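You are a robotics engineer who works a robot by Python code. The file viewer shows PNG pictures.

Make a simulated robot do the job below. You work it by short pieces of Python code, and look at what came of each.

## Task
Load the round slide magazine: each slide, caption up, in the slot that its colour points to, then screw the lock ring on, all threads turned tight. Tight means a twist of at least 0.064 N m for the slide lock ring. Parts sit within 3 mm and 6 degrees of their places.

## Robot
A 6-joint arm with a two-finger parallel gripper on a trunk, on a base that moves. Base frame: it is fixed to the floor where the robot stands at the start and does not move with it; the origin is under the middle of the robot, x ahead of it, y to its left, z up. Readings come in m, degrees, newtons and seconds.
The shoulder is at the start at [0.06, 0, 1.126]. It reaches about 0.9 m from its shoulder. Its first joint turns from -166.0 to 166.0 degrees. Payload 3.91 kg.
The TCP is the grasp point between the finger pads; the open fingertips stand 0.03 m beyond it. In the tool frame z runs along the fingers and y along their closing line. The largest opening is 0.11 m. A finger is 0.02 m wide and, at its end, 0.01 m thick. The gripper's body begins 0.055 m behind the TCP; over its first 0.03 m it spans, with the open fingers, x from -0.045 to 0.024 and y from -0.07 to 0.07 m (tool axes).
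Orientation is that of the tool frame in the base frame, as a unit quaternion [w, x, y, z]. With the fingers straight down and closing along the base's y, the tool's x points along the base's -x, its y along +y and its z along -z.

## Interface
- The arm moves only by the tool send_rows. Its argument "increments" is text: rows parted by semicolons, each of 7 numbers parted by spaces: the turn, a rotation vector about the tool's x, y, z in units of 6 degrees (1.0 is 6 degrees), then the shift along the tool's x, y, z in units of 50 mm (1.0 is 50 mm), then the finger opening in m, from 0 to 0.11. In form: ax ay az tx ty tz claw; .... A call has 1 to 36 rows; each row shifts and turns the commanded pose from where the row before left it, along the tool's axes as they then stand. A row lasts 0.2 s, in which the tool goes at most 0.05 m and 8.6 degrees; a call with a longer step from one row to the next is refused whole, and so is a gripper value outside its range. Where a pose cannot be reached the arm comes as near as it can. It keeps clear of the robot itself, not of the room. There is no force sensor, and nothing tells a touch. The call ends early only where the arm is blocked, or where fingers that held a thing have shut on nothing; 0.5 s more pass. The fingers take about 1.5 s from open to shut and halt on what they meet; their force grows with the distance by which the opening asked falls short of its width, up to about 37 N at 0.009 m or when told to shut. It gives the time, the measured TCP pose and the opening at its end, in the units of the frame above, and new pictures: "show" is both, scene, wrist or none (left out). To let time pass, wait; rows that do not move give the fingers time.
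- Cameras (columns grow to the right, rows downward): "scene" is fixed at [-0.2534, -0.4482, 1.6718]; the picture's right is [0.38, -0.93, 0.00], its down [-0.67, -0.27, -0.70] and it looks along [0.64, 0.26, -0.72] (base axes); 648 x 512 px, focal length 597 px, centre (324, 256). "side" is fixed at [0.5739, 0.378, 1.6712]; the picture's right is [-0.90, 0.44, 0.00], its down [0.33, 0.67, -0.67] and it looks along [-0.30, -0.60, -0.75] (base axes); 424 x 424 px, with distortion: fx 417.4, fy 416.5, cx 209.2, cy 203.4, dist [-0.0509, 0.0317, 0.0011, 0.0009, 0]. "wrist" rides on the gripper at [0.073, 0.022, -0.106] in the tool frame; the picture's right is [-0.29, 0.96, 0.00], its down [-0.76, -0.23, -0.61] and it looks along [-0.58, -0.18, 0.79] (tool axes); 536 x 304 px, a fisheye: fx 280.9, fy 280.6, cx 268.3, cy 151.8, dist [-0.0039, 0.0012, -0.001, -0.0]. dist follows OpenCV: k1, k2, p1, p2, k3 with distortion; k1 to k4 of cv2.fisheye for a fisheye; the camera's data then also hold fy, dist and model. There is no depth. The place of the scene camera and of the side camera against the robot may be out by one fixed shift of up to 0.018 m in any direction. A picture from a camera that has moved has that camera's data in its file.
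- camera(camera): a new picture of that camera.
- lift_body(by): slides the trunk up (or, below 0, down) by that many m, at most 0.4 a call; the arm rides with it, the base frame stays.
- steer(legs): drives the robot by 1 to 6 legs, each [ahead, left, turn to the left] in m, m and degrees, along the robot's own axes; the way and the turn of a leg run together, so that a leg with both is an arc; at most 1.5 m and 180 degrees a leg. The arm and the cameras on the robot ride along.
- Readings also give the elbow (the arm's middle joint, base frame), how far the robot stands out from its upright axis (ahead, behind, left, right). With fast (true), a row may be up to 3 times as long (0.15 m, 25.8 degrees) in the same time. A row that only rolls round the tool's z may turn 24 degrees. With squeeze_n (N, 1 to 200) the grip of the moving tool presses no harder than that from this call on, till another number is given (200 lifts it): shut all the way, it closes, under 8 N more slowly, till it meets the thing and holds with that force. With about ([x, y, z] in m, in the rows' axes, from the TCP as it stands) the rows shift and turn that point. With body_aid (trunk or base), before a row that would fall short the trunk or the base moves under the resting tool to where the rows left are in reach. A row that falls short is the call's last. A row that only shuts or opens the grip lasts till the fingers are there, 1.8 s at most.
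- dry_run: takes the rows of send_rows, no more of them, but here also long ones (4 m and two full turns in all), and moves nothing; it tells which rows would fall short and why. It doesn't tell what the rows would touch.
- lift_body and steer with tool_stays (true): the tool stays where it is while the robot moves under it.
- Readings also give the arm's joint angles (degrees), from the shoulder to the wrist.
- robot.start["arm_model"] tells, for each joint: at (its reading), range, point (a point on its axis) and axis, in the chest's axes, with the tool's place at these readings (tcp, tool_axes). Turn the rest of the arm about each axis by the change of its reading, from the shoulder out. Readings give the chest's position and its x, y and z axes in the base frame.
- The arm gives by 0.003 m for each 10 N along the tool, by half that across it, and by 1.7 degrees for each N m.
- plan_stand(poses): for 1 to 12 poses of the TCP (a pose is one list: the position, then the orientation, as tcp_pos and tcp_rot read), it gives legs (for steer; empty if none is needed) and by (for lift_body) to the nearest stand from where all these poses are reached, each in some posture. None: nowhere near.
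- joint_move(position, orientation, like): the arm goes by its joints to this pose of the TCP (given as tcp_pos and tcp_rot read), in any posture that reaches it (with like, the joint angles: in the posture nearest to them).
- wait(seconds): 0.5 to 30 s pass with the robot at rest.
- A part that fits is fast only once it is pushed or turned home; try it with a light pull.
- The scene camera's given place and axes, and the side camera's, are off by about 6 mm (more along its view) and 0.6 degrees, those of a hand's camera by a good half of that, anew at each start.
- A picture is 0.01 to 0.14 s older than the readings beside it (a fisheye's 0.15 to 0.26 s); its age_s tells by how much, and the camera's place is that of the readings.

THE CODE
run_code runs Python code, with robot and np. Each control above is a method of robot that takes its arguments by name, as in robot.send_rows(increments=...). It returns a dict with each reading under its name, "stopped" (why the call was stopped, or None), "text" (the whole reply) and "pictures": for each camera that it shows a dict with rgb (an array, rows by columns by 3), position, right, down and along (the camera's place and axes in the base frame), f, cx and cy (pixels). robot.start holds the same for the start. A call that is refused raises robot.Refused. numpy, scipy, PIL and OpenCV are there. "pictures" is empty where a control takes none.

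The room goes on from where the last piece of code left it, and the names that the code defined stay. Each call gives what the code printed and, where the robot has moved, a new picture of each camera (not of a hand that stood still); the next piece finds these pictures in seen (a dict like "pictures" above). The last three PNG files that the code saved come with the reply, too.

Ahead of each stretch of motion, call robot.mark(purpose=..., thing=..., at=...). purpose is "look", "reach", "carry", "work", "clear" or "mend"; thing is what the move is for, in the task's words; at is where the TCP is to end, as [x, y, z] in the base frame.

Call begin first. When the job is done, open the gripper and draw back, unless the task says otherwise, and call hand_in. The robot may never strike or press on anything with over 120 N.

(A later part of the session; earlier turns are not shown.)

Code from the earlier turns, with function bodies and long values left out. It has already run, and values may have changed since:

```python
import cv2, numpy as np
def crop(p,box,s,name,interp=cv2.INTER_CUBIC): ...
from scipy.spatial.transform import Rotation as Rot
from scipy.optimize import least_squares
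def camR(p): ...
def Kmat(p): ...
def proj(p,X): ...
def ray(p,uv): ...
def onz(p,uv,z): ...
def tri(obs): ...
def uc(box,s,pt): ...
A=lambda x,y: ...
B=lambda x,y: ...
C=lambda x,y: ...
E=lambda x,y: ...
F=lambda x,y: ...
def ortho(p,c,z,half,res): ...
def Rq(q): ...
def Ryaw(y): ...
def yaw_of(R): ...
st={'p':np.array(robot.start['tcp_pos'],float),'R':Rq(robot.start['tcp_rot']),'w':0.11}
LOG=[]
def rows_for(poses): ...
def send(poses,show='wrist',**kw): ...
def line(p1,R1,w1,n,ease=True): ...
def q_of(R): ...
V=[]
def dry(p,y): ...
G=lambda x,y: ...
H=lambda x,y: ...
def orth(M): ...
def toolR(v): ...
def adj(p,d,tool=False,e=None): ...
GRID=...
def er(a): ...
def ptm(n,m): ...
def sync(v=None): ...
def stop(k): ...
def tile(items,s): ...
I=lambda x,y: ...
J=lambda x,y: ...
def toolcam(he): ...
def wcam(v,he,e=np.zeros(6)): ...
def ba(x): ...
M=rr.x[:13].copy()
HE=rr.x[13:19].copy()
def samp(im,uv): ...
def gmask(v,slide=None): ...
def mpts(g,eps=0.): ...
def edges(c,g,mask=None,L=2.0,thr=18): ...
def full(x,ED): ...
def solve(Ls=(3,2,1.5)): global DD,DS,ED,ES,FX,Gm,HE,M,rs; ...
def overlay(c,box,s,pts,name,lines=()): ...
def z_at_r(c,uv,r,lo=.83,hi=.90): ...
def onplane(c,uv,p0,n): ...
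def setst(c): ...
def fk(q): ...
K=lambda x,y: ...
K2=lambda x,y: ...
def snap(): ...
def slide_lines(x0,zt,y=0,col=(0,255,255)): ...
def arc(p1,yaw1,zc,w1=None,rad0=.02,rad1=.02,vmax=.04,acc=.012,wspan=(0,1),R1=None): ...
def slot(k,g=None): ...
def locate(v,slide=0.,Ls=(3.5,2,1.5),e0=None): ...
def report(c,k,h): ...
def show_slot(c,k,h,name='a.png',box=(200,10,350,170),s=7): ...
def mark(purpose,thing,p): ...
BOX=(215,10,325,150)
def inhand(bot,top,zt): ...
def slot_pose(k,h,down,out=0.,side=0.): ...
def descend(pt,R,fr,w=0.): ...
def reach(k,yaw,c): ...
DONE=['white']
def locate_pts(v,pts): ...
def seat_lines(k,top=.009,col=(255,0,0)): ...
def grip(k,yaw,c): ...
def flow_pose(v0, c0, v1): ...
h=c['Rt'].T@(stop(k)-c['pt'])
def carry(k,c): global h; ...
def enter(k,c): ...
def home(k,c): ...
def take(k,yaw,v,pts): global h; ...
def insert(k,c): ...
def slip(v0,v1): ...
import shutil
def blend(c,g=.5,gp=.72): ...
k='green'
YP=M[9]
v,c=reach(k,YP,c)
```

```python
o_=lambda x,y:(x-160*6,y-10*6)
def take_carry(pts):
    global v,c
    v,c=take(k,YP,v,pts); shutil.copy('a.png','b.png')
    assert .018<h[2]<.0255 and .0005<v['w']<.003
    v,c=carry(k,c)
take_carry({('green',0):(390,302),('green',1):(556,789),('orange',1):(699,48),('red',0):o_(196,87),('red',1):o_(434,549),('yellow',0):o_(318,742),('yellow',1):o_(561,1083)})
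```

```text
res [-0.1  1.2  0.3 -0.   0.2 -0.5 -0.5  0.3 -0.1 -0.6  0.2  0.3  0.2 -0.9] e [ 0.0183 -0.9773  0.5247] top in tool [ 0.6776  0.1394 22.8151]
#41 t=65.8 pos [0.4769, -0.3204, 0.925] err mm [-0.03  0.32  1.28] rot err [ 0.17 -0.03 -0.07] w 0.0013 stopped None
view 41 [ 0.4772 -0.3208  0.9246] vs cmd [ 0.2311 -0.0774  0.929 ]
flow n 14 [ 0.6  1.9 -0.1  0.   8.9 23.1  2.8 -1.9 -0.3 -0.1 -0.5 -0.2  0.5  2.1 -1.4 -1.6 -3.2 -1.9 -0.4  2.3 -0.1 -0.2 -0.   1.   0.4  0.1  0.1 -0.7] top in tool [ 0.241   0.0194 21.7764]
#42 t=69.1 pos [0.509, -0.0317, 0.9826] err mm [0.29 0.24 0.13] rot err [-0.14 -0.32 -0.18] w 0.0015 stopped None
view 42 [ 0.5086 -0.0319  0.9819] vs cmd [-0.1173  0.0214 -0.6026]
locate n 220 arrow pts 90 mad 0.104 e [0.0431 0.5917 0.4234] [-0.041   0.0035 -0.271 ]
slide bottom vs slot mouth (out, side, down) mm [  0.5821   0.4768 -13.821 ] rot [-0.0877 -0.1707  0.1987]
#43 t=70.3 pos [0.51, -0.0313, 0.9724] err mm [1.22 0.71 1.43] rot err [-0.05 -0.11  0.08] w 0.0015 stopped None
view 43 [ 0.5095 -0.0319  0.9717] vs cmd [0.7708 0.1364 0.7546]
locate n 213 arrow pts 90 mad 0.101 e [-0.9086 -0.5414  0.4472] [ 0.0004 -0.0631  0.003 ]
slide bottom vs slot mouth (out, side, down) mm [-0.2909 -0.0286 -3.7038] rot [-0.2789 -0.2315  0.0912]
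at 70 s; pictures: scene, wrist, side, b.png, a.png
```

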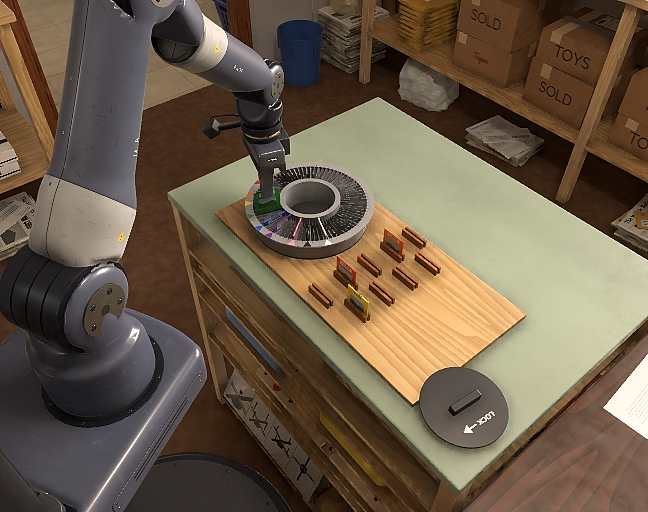

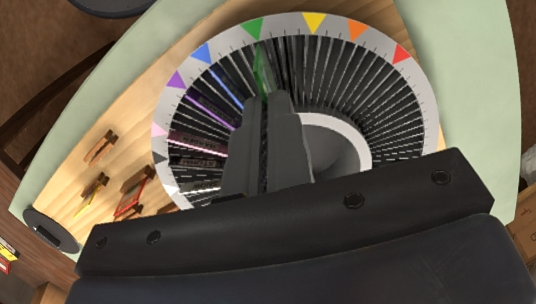

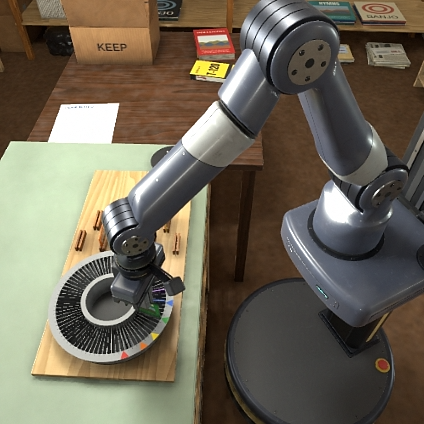

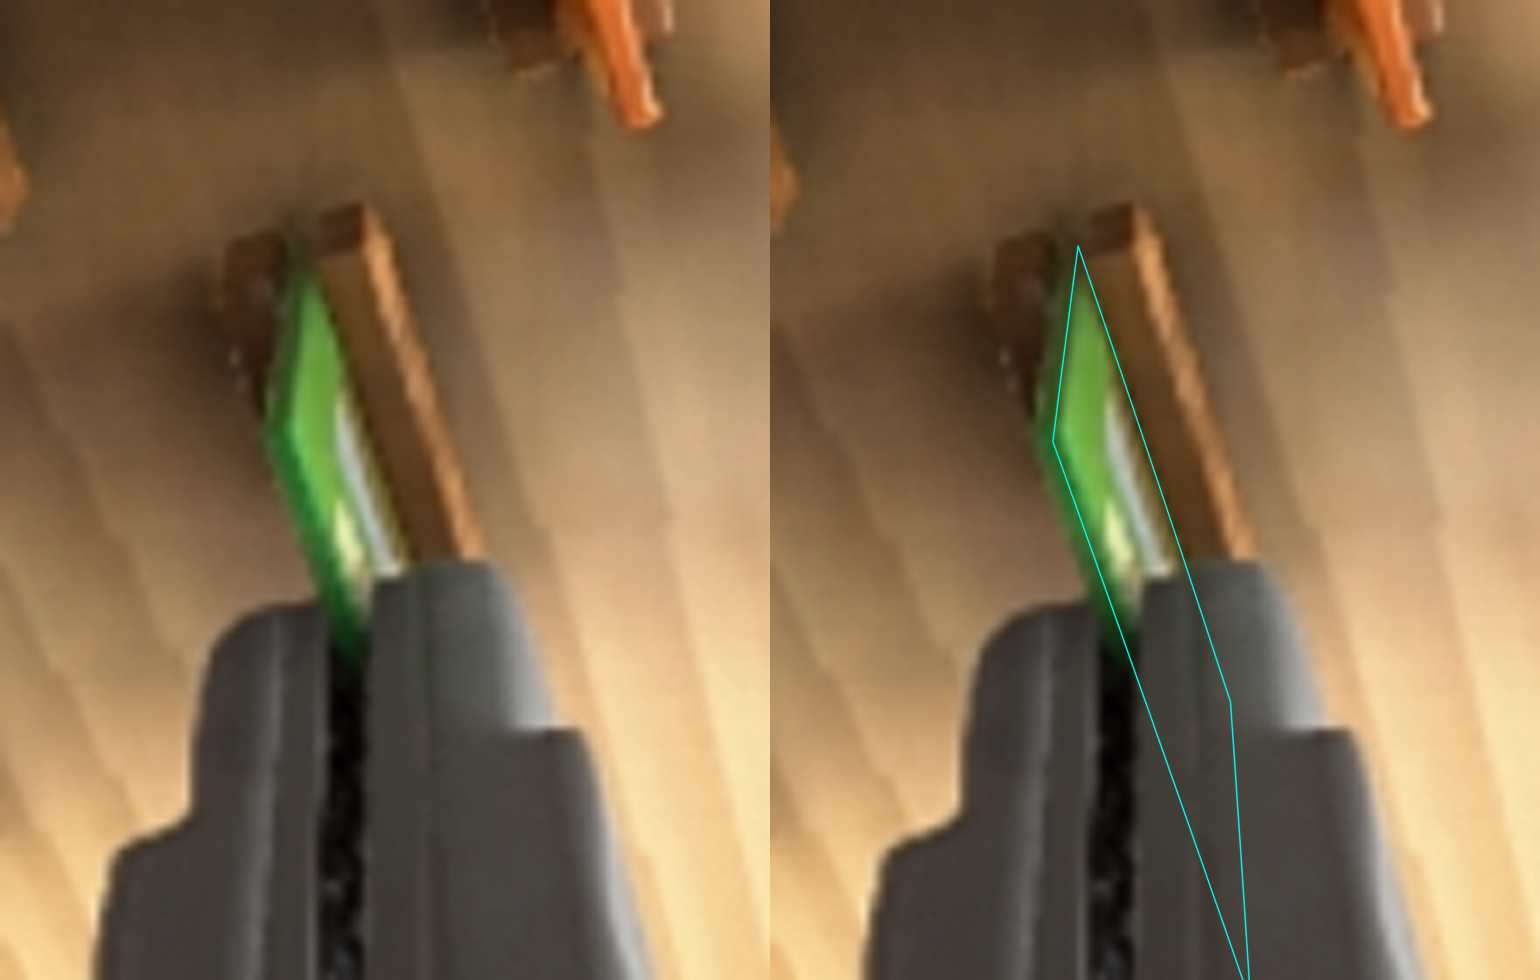

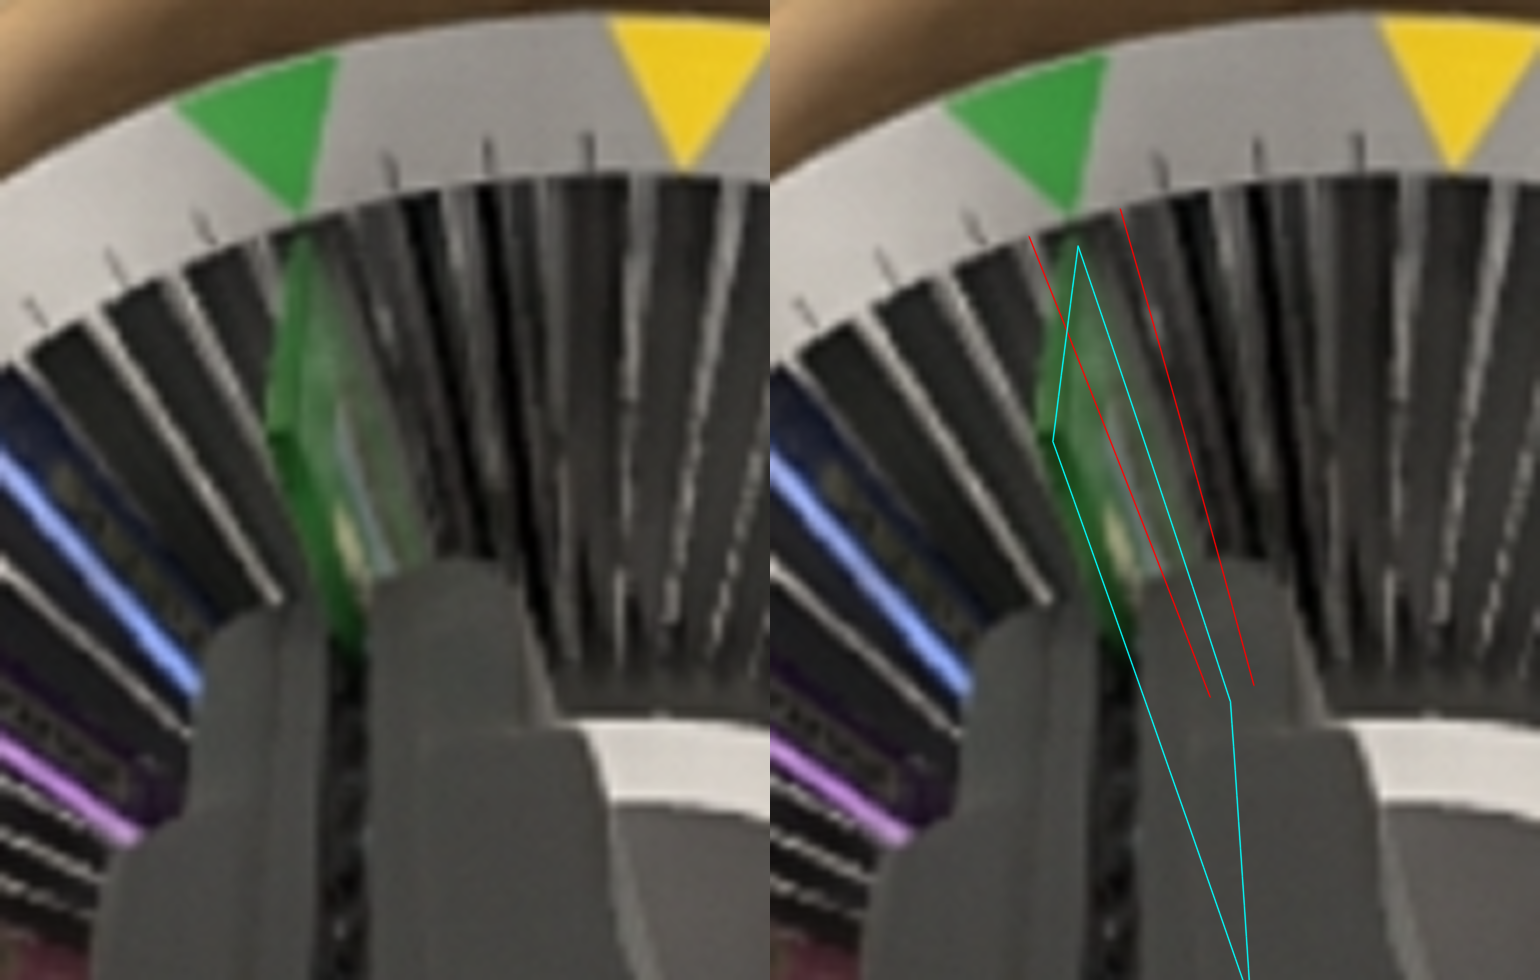

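```python
h[2]=.0222; b,t=inhand((304,235),(280,431),h[2]); h[0]=(b[0]+t[0])/2-.025; report(c,k,h)
def reach(k,yaw,c):
    setst(c); T=stop(k); g=np.r_[T[:2],M[8]+.0297-.0065]
    mark('reach',k+' slide',g)
    r=send(arc(g,yaw,.968,w1=.018,rad0=.022,rad1=.022,wspan=(.1,.7)),show=None); v=snap(); c=wcam(v,HE)
    print('slide top in tool (reading)',c['Rt'].T@(T-c['pt'])*1e3)
    L=[(ptm(('s',kk,0),M),ptm(('s',kk,1),M),(0,255,255)) for kk in GRID if kk not in DONE]
    overlay(c,(190,20,420,190),6,[],'a.png',L); return v,c
v,c=insert(k,c); k='yellow'; v,c=reach(k,YP,c)
```

```text
near corners: bottom [26.1934  0.2483 72.2   ] top [25.8351  0.3061 22.2   ]
slide bottom vs slot mouth (out, side, down) mm [ 0.4806 -0.0253 -3.277 ] rot [-0.2789 -0.2315  0.0912]
#44 t=71.2 pos [0.5106, -0.032, 0.9614] err mm [1.16 0.72 0.51] rot err [ 0.41  0.07 -0.03] w 0.0015 stopped None
view 44 [ 0.5101 -0.0319  0.9609] vs cmd [ 0.658   0.8349 -0.0197]
locate n 204 arrow pts 88 mad 0.108 e [-0.4372 -0.2312  2.8626] [-0.1099 -0.2177  0.0064]
slide bottom vs slot mouth (out, side, down) mm [0.254  0.3393 5.1582] rot [ 0.1882 -0.0267  0.1001]
slip px 0 1 0.96
Traceback (most recent call last):
  File "code42", line 9, in <module>
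    v,c=insert(k,c); k='yellow'; v,c=reach(k,YP,c)
        ~~~~~~^^^^^
  File "code36", line 5, in insert
    show_slot(c,k,h,'c.png',box=BOX); globals().update(v=v,c=c); raise RuntimeError('check entry')
                                                                 ^^^^^^^^^^^^^^^^^^^^^^^^^^^^^^^^^
RuntimeError: check entry
at 71 s; pictures: scene, wrist, side, c.png
```

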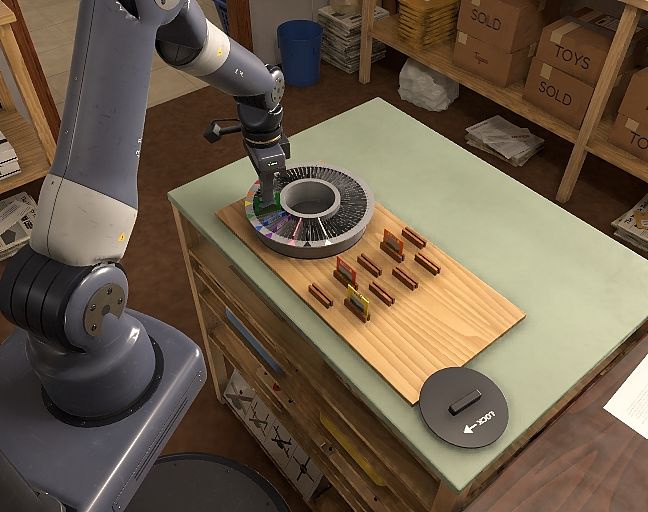

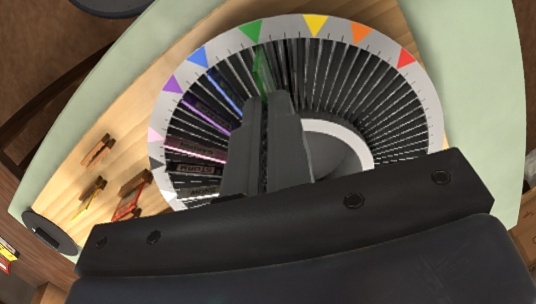

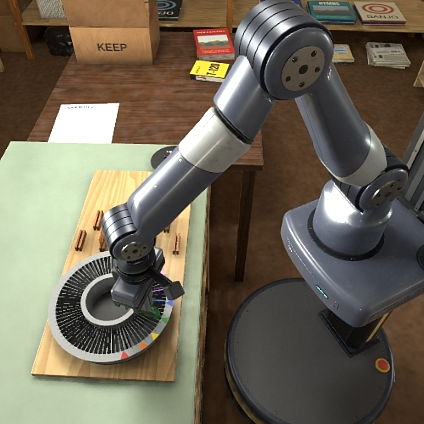

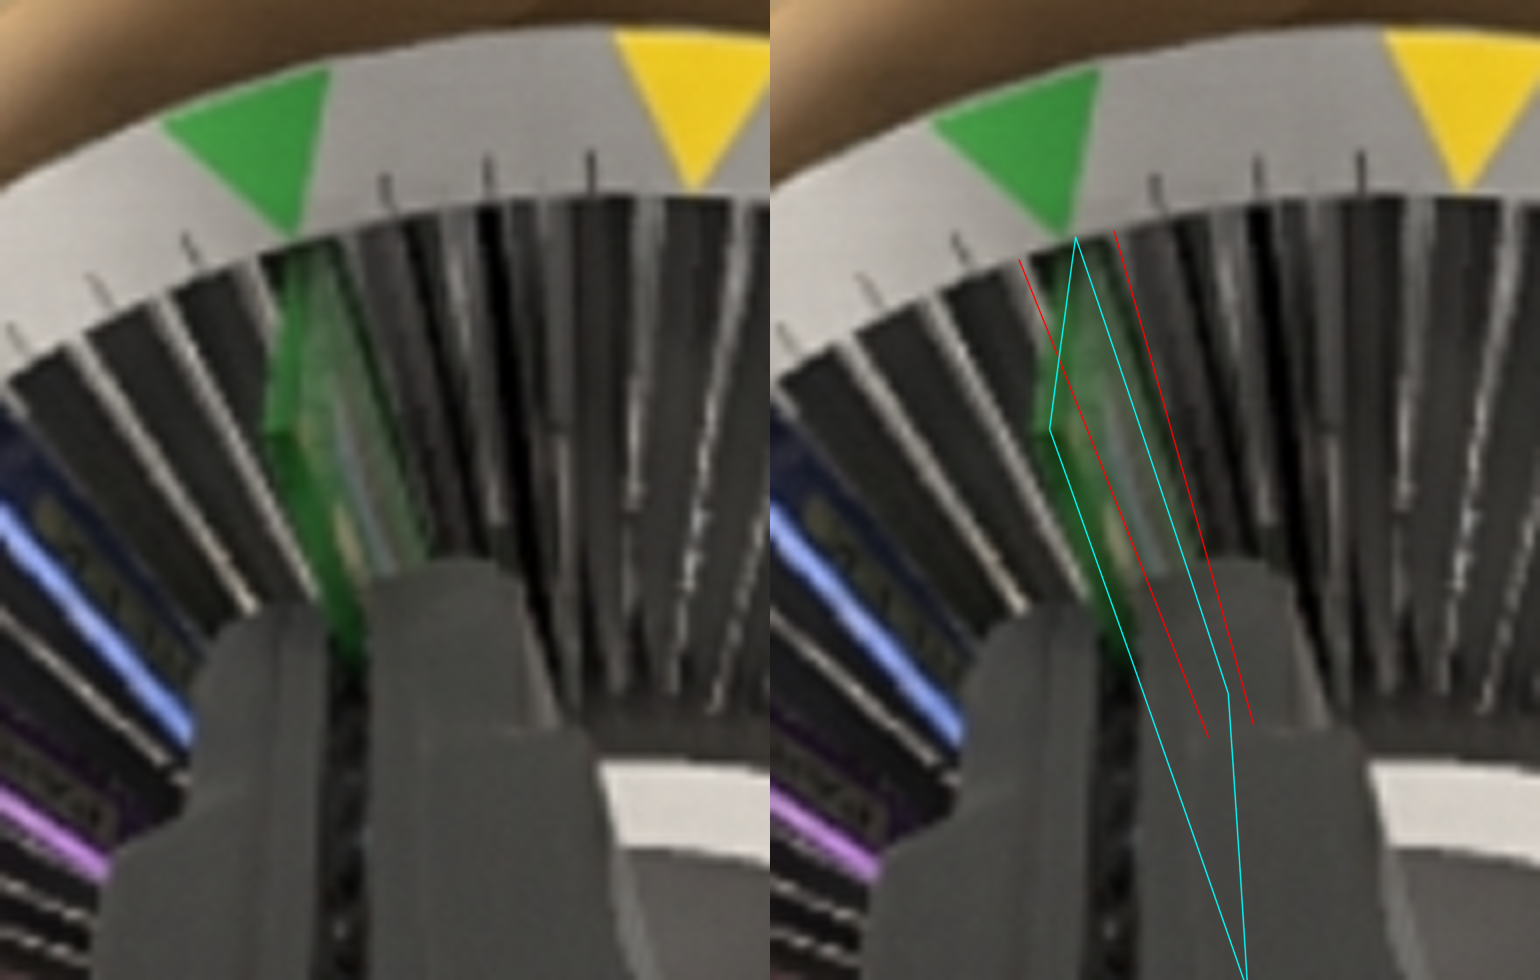

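```python
blend(c,gp=.5); pt,R=slot_pose(k,h,.014)
send(descend(pt,R,[.4,1]),show=None); v=snap(); c=locate(v,h[0],e0=V[-2]['e']*[1,1,1,0,0,0]); d=report(c,k,h); show_slot(c,k,h,'c.png',box=BOX)
if slip(V[-3],v)<=1 and d[2]>.011:
    v,c=home(k,c); k='yellow'; v,c=reach(k,YP,c)
```

```text
#45 t=71.9 pos [0.5091, -0.032, 0.9536] err mm [-0.34  0.72 -1.29] rot err [ 0.41  0.07 -0.03] w 0.0015 stopped None
view 45 [ 0.5099 -0.0323  0.9532] vs cmd [ 0.4075  0.4344 -1.6551]
locate n 191 arrow pts 82 mad 0.106 e [ 0.1877 -0.1949  1.9907] [-0.0137 -0.1695 -0.0282]
slide bottom vs slot mouth (out, side, down) mm [-0.222   0.2583 13.6648] rot [0.2703 0.0096 0.0792]
slip px 0 1 0.96
#46 t=73.1 pos [0.5106, -0.0335, 0.9295] err mm [ 1.16 -0.78  1.71] rot err [-0.09 -0.21 -0.03] w 0.0015 stopped None
view 46 [ 0.5102 -0.0336  0.9288] vs cmd [ 0.7433 -0.8381  1.0524]
locate n 156 arrow pts 74 mad 0.1 e [-0.8357  0.462  -0.1813] [-0.0779 -0.04   -0.0646]
slide bottom vs slot mouth (out, side, down) mm [-0.3703 -0.1575 40.2301] rot [-0.1318 -0.1264  0.1008]
#47 t=73.9 pos [0.509, -0.0329, 0.926] err mm [-0.44 -0.18 -1.79] rot err [ 0.06 -0.15 -0.03] w 0.0072 stopped None
view 47 [ 0.5087 -0.0331  0.9266] vs cmd [-0.7683 -0.4289 -1.2091]
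locate n 154 arrow pts 74 mad 0.104 e [ 0.497  -0.3312 -0.3225] [ 0.026  -0.0503 -0.0356]
slide bottom vs slot mouth (out, side, down) mm [-0.4768 -0.5849 42.6324] rot [-0.1051 -0.0866  0.0868]
#48 t=77.2 pos [0.3761, -0.2639, 0.9239] err mm [ 0.31  0.68 -0.2 ] rot err [ 0.37 -0.18 -0.02] w 0.0162 stopped None
view 48 [ 0.3764 -0.2641  0.9234] vs cmd [ 0.6102  0.5091 -0.7345]
slide top in tool (reading) [-0.6719 -0.1703 22.4689]
at 77 s; pictures: scene, wrist, side, c.png, b.png, a.png
```

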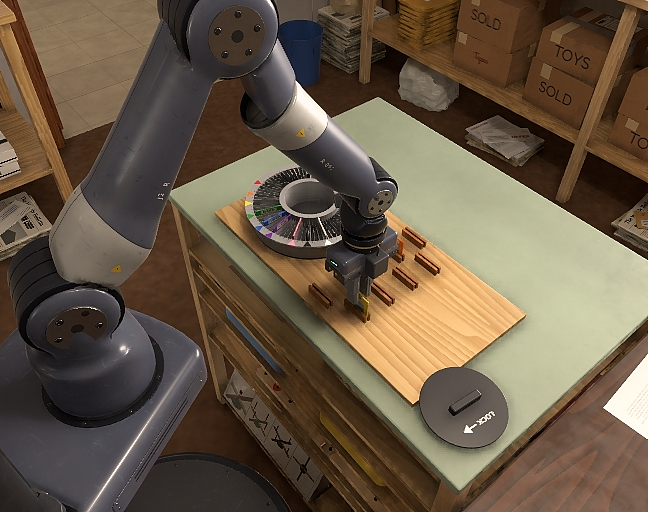

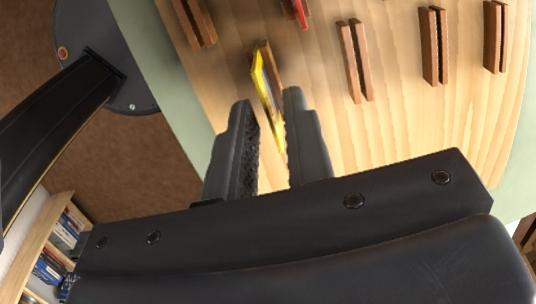

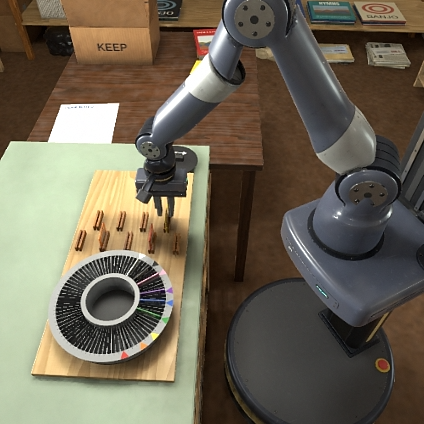

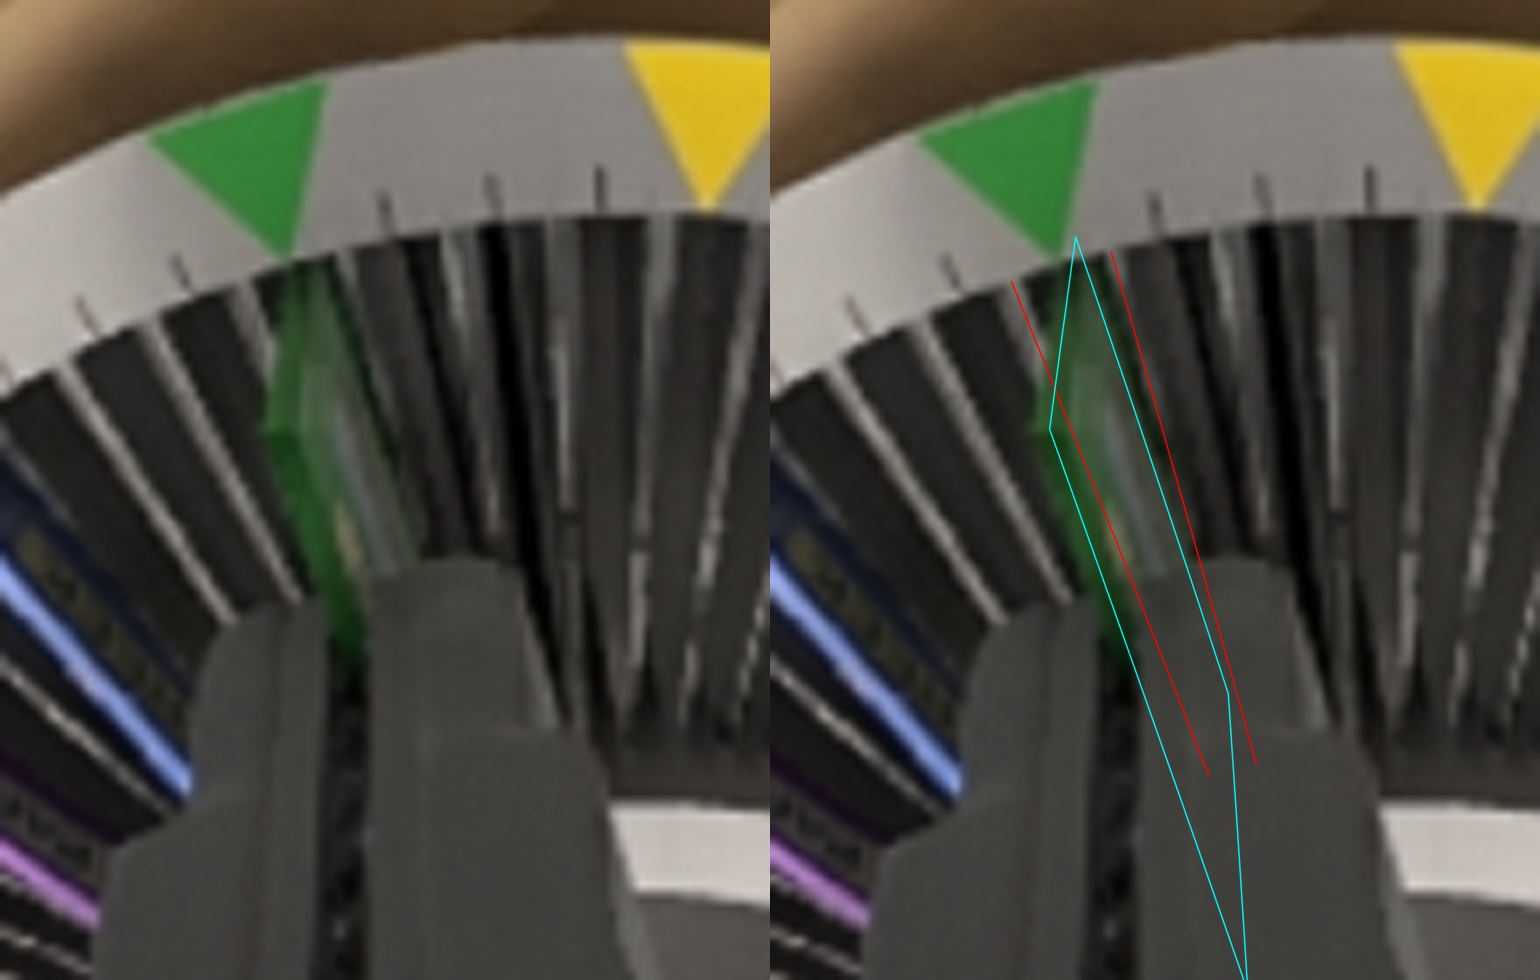

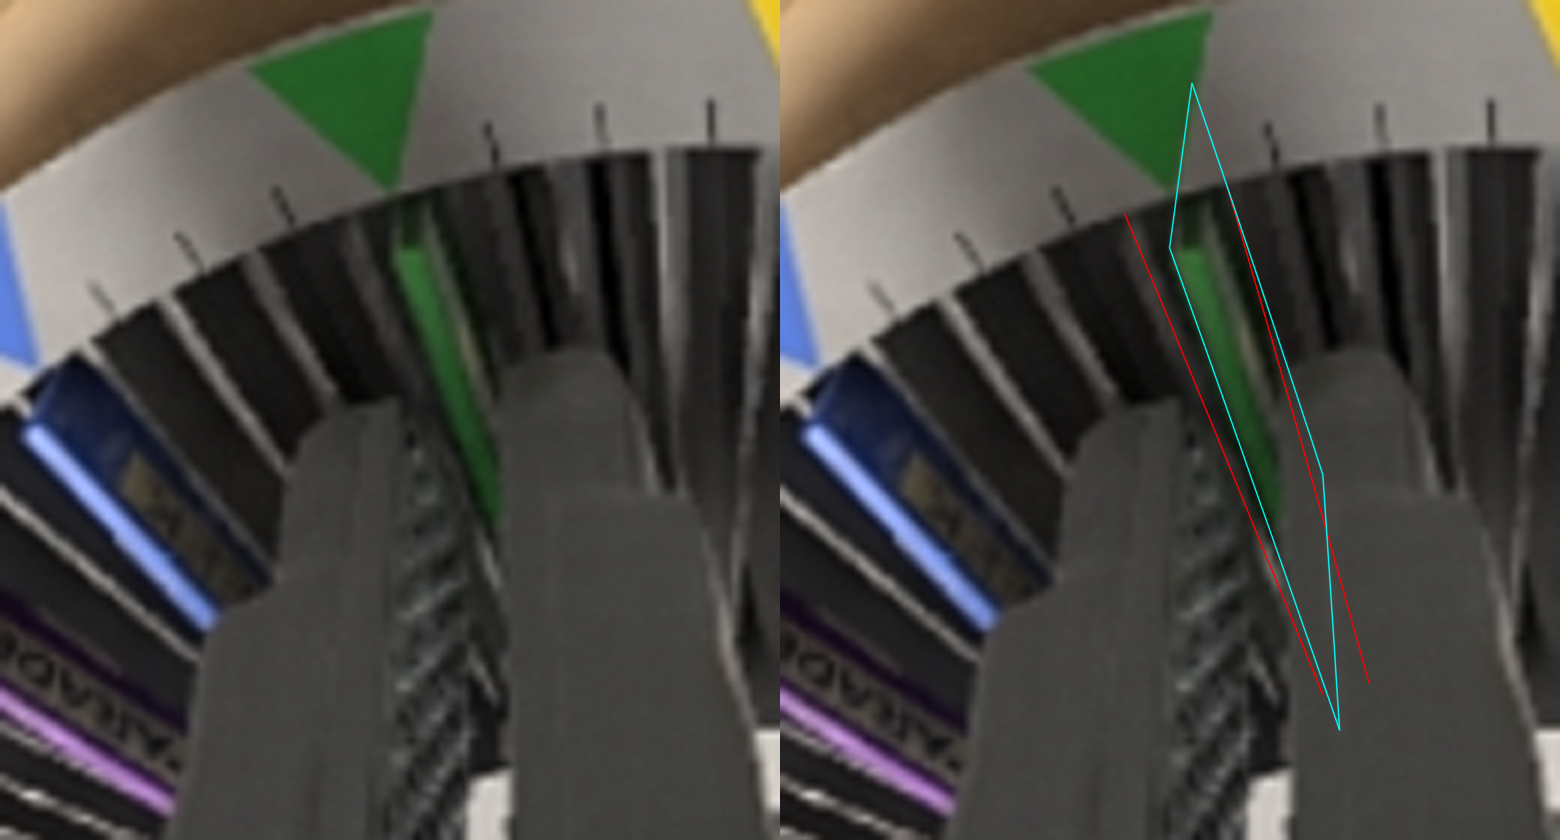

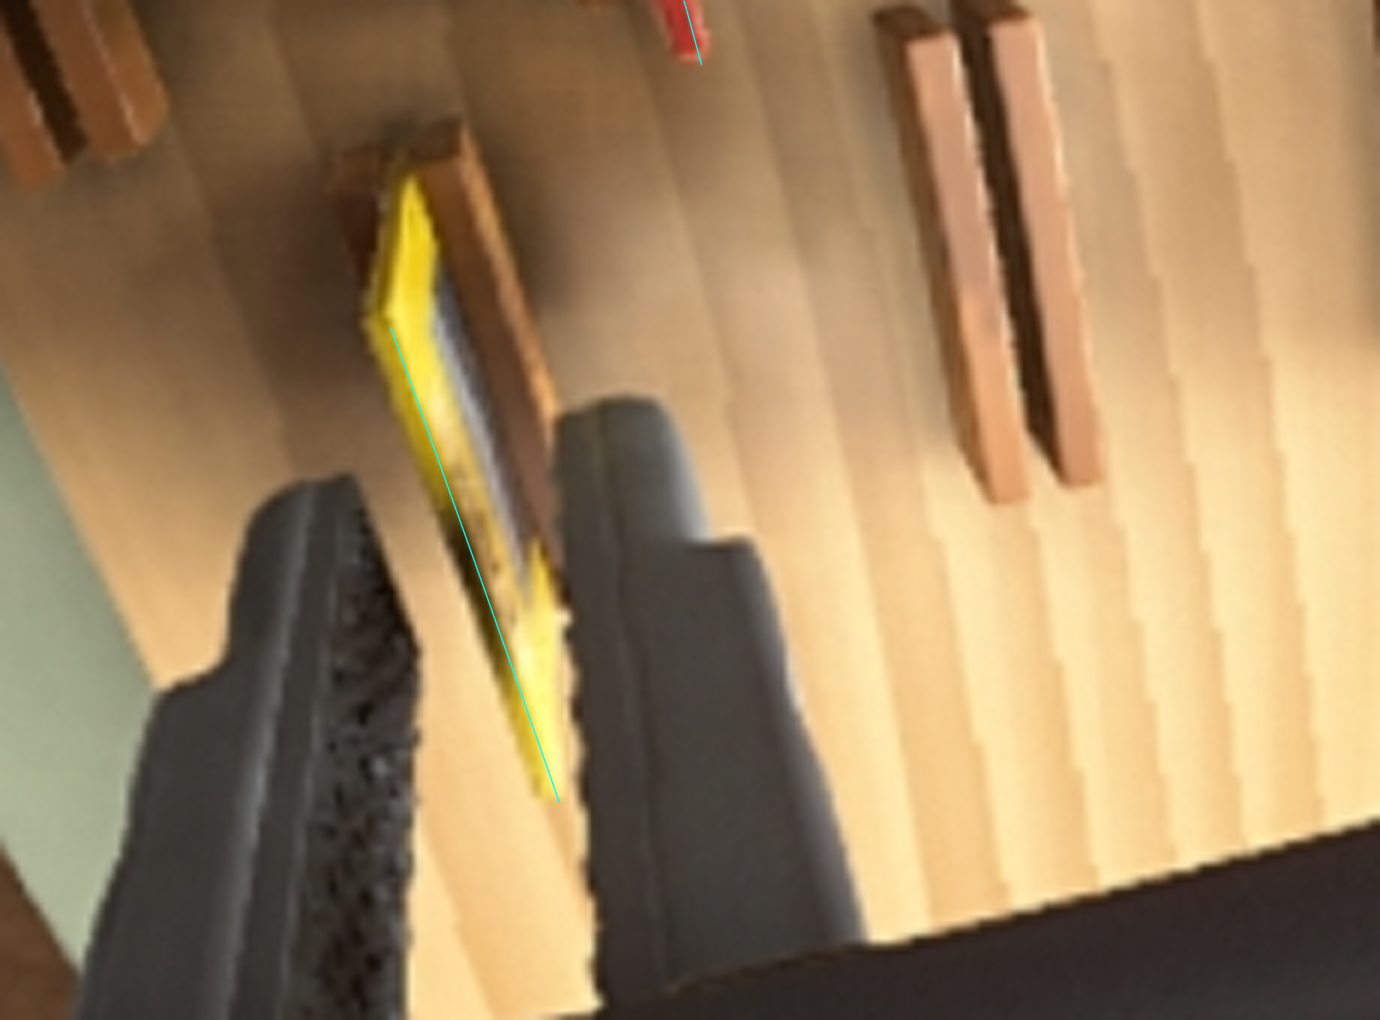

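```python
def hp(v):
    g=np.log(v['rgb'].astype(np.float32).mean(2)+8); g=g-cv2.GaussianBlur(g,(0,0),3); return np.clip(128+g*200,0,255).astype(np.uint8)
def flow_pose(v0,c0,v1):
    X=[]
    for kk in GRID:
        for j in(0,1):
            p=ptm(('s',kk,j),M)
            if kk!=k and kk not in DONE: X.append(p)
            if kk in DONE: X.append(p-[0,0,.040])
    X=np.array(X); u0=proj(c0,X); m=gmask(v0)|gmask(v1)
    ok=(u0[:,0]>8)&(u0[:,0]<528)&(u0[:,1]>8)&(u0[:,1]<296); X,u0=X[ok],u0[ok]; ok=m[u0[:,1].astype(int),u0[:,0].astype(int)]==0; X,u0=X[ok],u0[ok]
    u1,s_,_=cv2.calcOpticalFlowPyrLK(hp(v0),hp(v1),u0.astype(np.float32),None,winSize=(15,15),maxLevel=1); ok=s_.ravel()>0
    o=least_squares(lambda e:np.r_[(proj(wcam(v1,HE,e),X[ok])-u1[ok]).ravel()/.25,e[:3]/.0015,e[3:]/.002],v0['e'],x_scale=.001,loss='soft_l1'); v1['e']=o.x
    c=wcam(v1,HE,o.x); print('flow n',ok.sum(),np.round(o.fun[:-6]*.25,1),'top in tool',c['Rt'].T@(stop(k)-c['pt'])*1e3); return c
take_carry({('yellow',0):(377,319),('yellow',1):(549,801),('red',1):(691,60)})
```

```text
res [ 0.3  0.6  0.1 -0.3 -0.2 -0.3] e [ 0.2626 -1.023  -0.2809] top in tool [ 0.0969 -0.893  22.1896]
#49 t=78.5 pos [0.3755, -0.2657, 0.9255] err mm [-0.12 -1.17  2.4 ] rot err [-0.07  0.44 -0.11] w 0.0011 stopped None
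view 49 [ 0.3754 -0.2648  0.9245] vs cmd [-0.1725 -0.3129  1.4535]
flow n 7 [-0.  -0.1  0.  -0.7 -0.   0.2  0.1  0.2 -0.1  0.2  0.1  0.1 -0.1 -0.1] top in tool [-0.5301 -0.1682 22.4235]
#50 t=81.9 pos [0.5291, -0.0156, 0.9828] err mm [-1.48  0.38 -0.32] rot err [ 0.29 -0.18 -0.17] w 0.0016 stopped None
view 50 [ 0.5288 -0.0154  0.9822] vs cmd [-1.7314  0.5337 -0.8681]
locate n 209 arrow pts 80 mad 0.103 e [0.0451 0.8316 1.2573] [-0.1082 -0.0346 -0.0013]
slide bottom vs slot mouth (out, side, down) mm [  1.8787  -1.1672 -14.3923] rot [ 0.1796 -0.2979 -0.0649]
#51 t=83.3 pos [0.53, -0.0165, 0.9722] err mm [-0.62 -0.43  0.58] rot err [ 0.06  0.1  -0.17] w 0.0016 stopped None
view 51 [ 0.5298 -0.0167  0.9722] vs cmd [-0.7966 -0.6418  0.5629]
locate n 201 arrow pts 80 mad 0.109 e [ 0.2822 -0.3672 -0.0617] [ 0.3033 -0.2282 -0.0287]
slide bottom vs slot mouth (out, side, down) mm [-0.191  -0.6018 -3.0014] rot [-0.2326  0.2379 -0.0751]
at 83 s; pictures: scene, wrist, side, b.png, a.png
```

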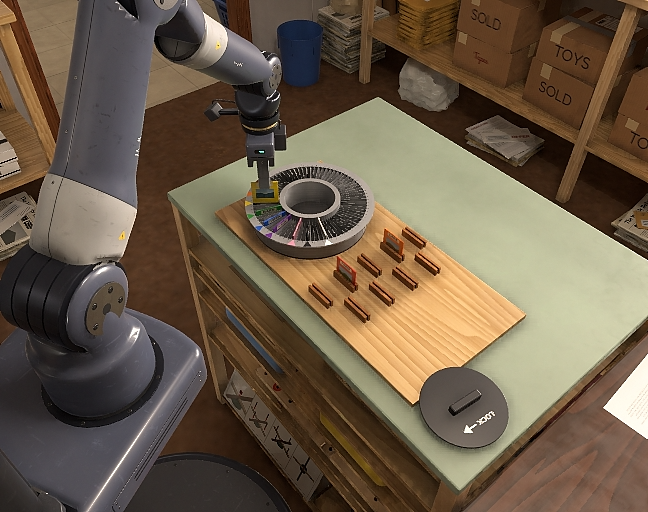

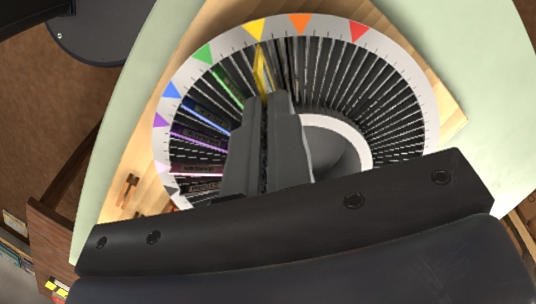

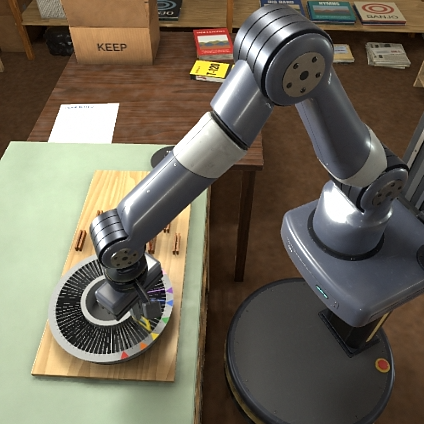

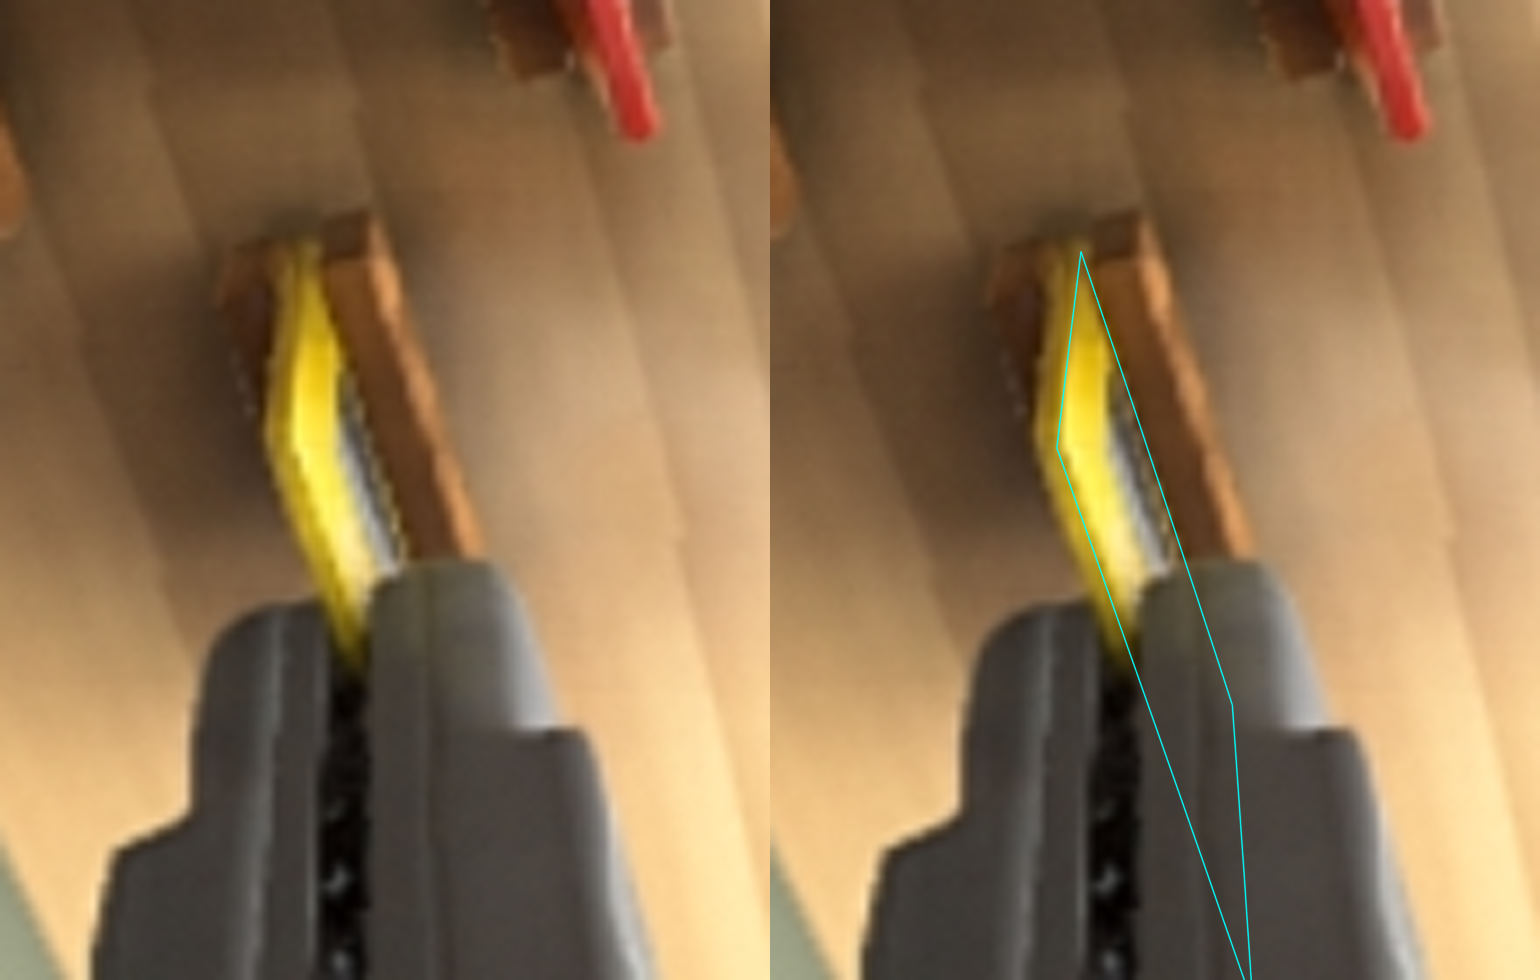

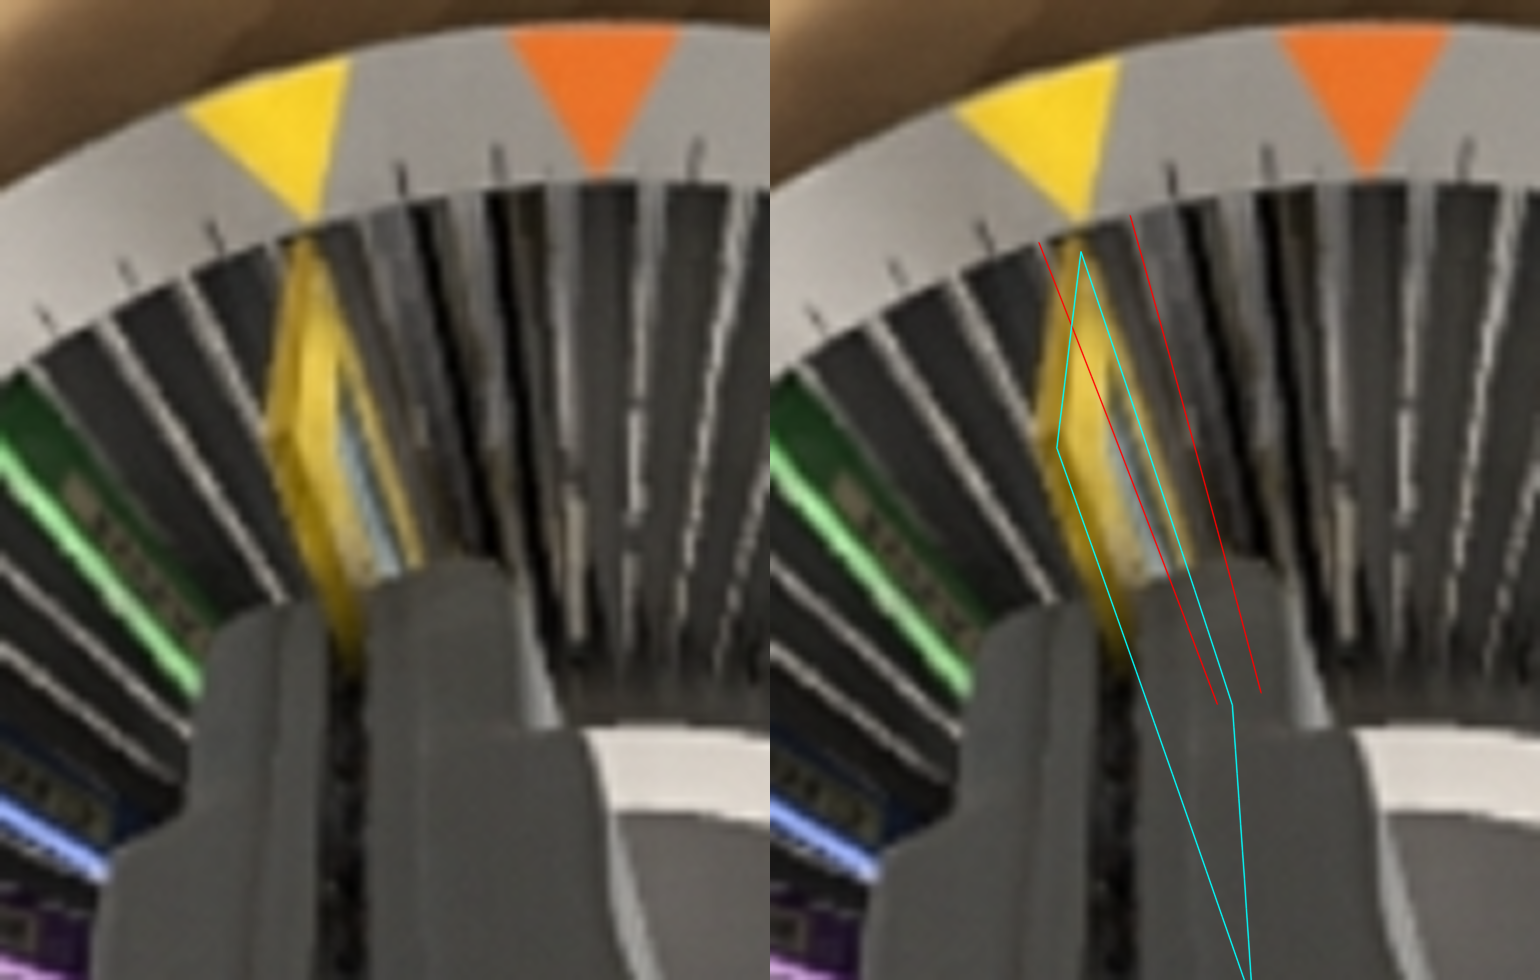

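```python
def insert(k,c):
    v0=V[-1]; blend(c); pt,R=slot_pose(k,h,.010)
    send(descend(pt,R,[.04,.2,.6,1]),show=None); v=snap(); c=locate(v,h[0],e0=V[-2]['e']*[1,1,1,0,0,0]); d=report(c,k,h)
    if slip(v0,v)>1 or d[2]<.0065 or abs(d[1])>.0013 or abs(d[0])>.0015 or LOG[-1]['stopped']:
        show_slot(c,k,h,'c.png',box=BOX); globals().update(v=v,c=c); raise RuntimeError('check entry')
    return home(k,c)
b,t=inhand((303,237),(281,435),h[2]); h[0]=(b[0]+t[0])/2-.025; h[1]=(b[1]+t[1])/2; report(c,k,h)
v,c=insert(k,c); k='orange'; v,c=reach(k,YP,c)
```

```text
near corners: bottom [25.9819  0.0763 72.4235] top [25.4567  0.2414 22.4235]
slide bottom vs slot mouth (out, side, down) mm [ 1.0583 -0.7446 -3.006 ] rot [-0.2326  0.2379 -0.0751]
#52 t=84.5 pos [0.5305, -0.0165, 0.9581] err mm [-0.87  0.82 -1.02] rot err [ 0.22  0.13 -0.17] w 0.0016 stopped None
view 52 [ 0.5307 -0.0171  0.9576] vs cmd [-0.6513  0.2598 -1.4744]
locate n 186 arrow pts 75 mad 0.103 e [1.0071 0.0127 2.5557] [-0.0277 -0.2478 -0.0849]
slide bottom vs slot mouth (out, side, down) mm [0.1027 0.5021 8.9185] rot [-0.0519  0.0064 -0.1255]
slip px 0 0 0.99
#53 t=85.8 pos [0.5306, -0.018, 0.9289] err mm [-0.77 -0.68  1.11] rot err [ 0.1  -0.06 -0.27] w 0.0016 stopped None
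view 53 [ 0.5313 -0.0181  0.9282] vs cmd [-0.0701 -0.7628  0.3962]
locate n 150 arrow pts 60 mad 0.109 e [ 0.0254  0.4857 -0.2437] [-0.0237 -0.1023 -0.1053]
slide bottom vs slot mouth (out, side, down) mm [-0.4863 -0.0807 41.1729] rot [-0.0628 -0.2019 -0.1117]
#54 t=86.4 pos [0.5317, -0.0174, 0.927] err mm [ 0.33 -0.08 -0.79] rot err [ 0.25 -0.03 -0.27] w 0.0065 stopped None
view 54 [ 0.531  -0.0172  0.9264] vs cmd [-0.4069  0.1507 -1.3742]
locate n 144 arrow pts 59 mad 0.109 e [ 0.0367 -0.3223  0.0875] [-0.1092 -0.2314  0.0404]
slide bottom vs slot mouth (out, side, down) mm [-0.2368 -0.3687 42.6121] rot [-0.0322 -0.1901 -0.1251]
#55 t=89.9 pos [0.5327, -0.2767, 0.9251] err mm [-0.85  1.23  1.  ] rot err [ 0.18 -0.3  -0.02] w 0.0184 stopped None
view 55 [ 0.5325 -0.2769  0.9244] vs cmd [-1.0264  1.0749  0.3163]
slide top in tool (reading) [-0.3856  1.4678 23.5143]
at 90 s; pictures: scene, wrist, side, b.png, a.png
```

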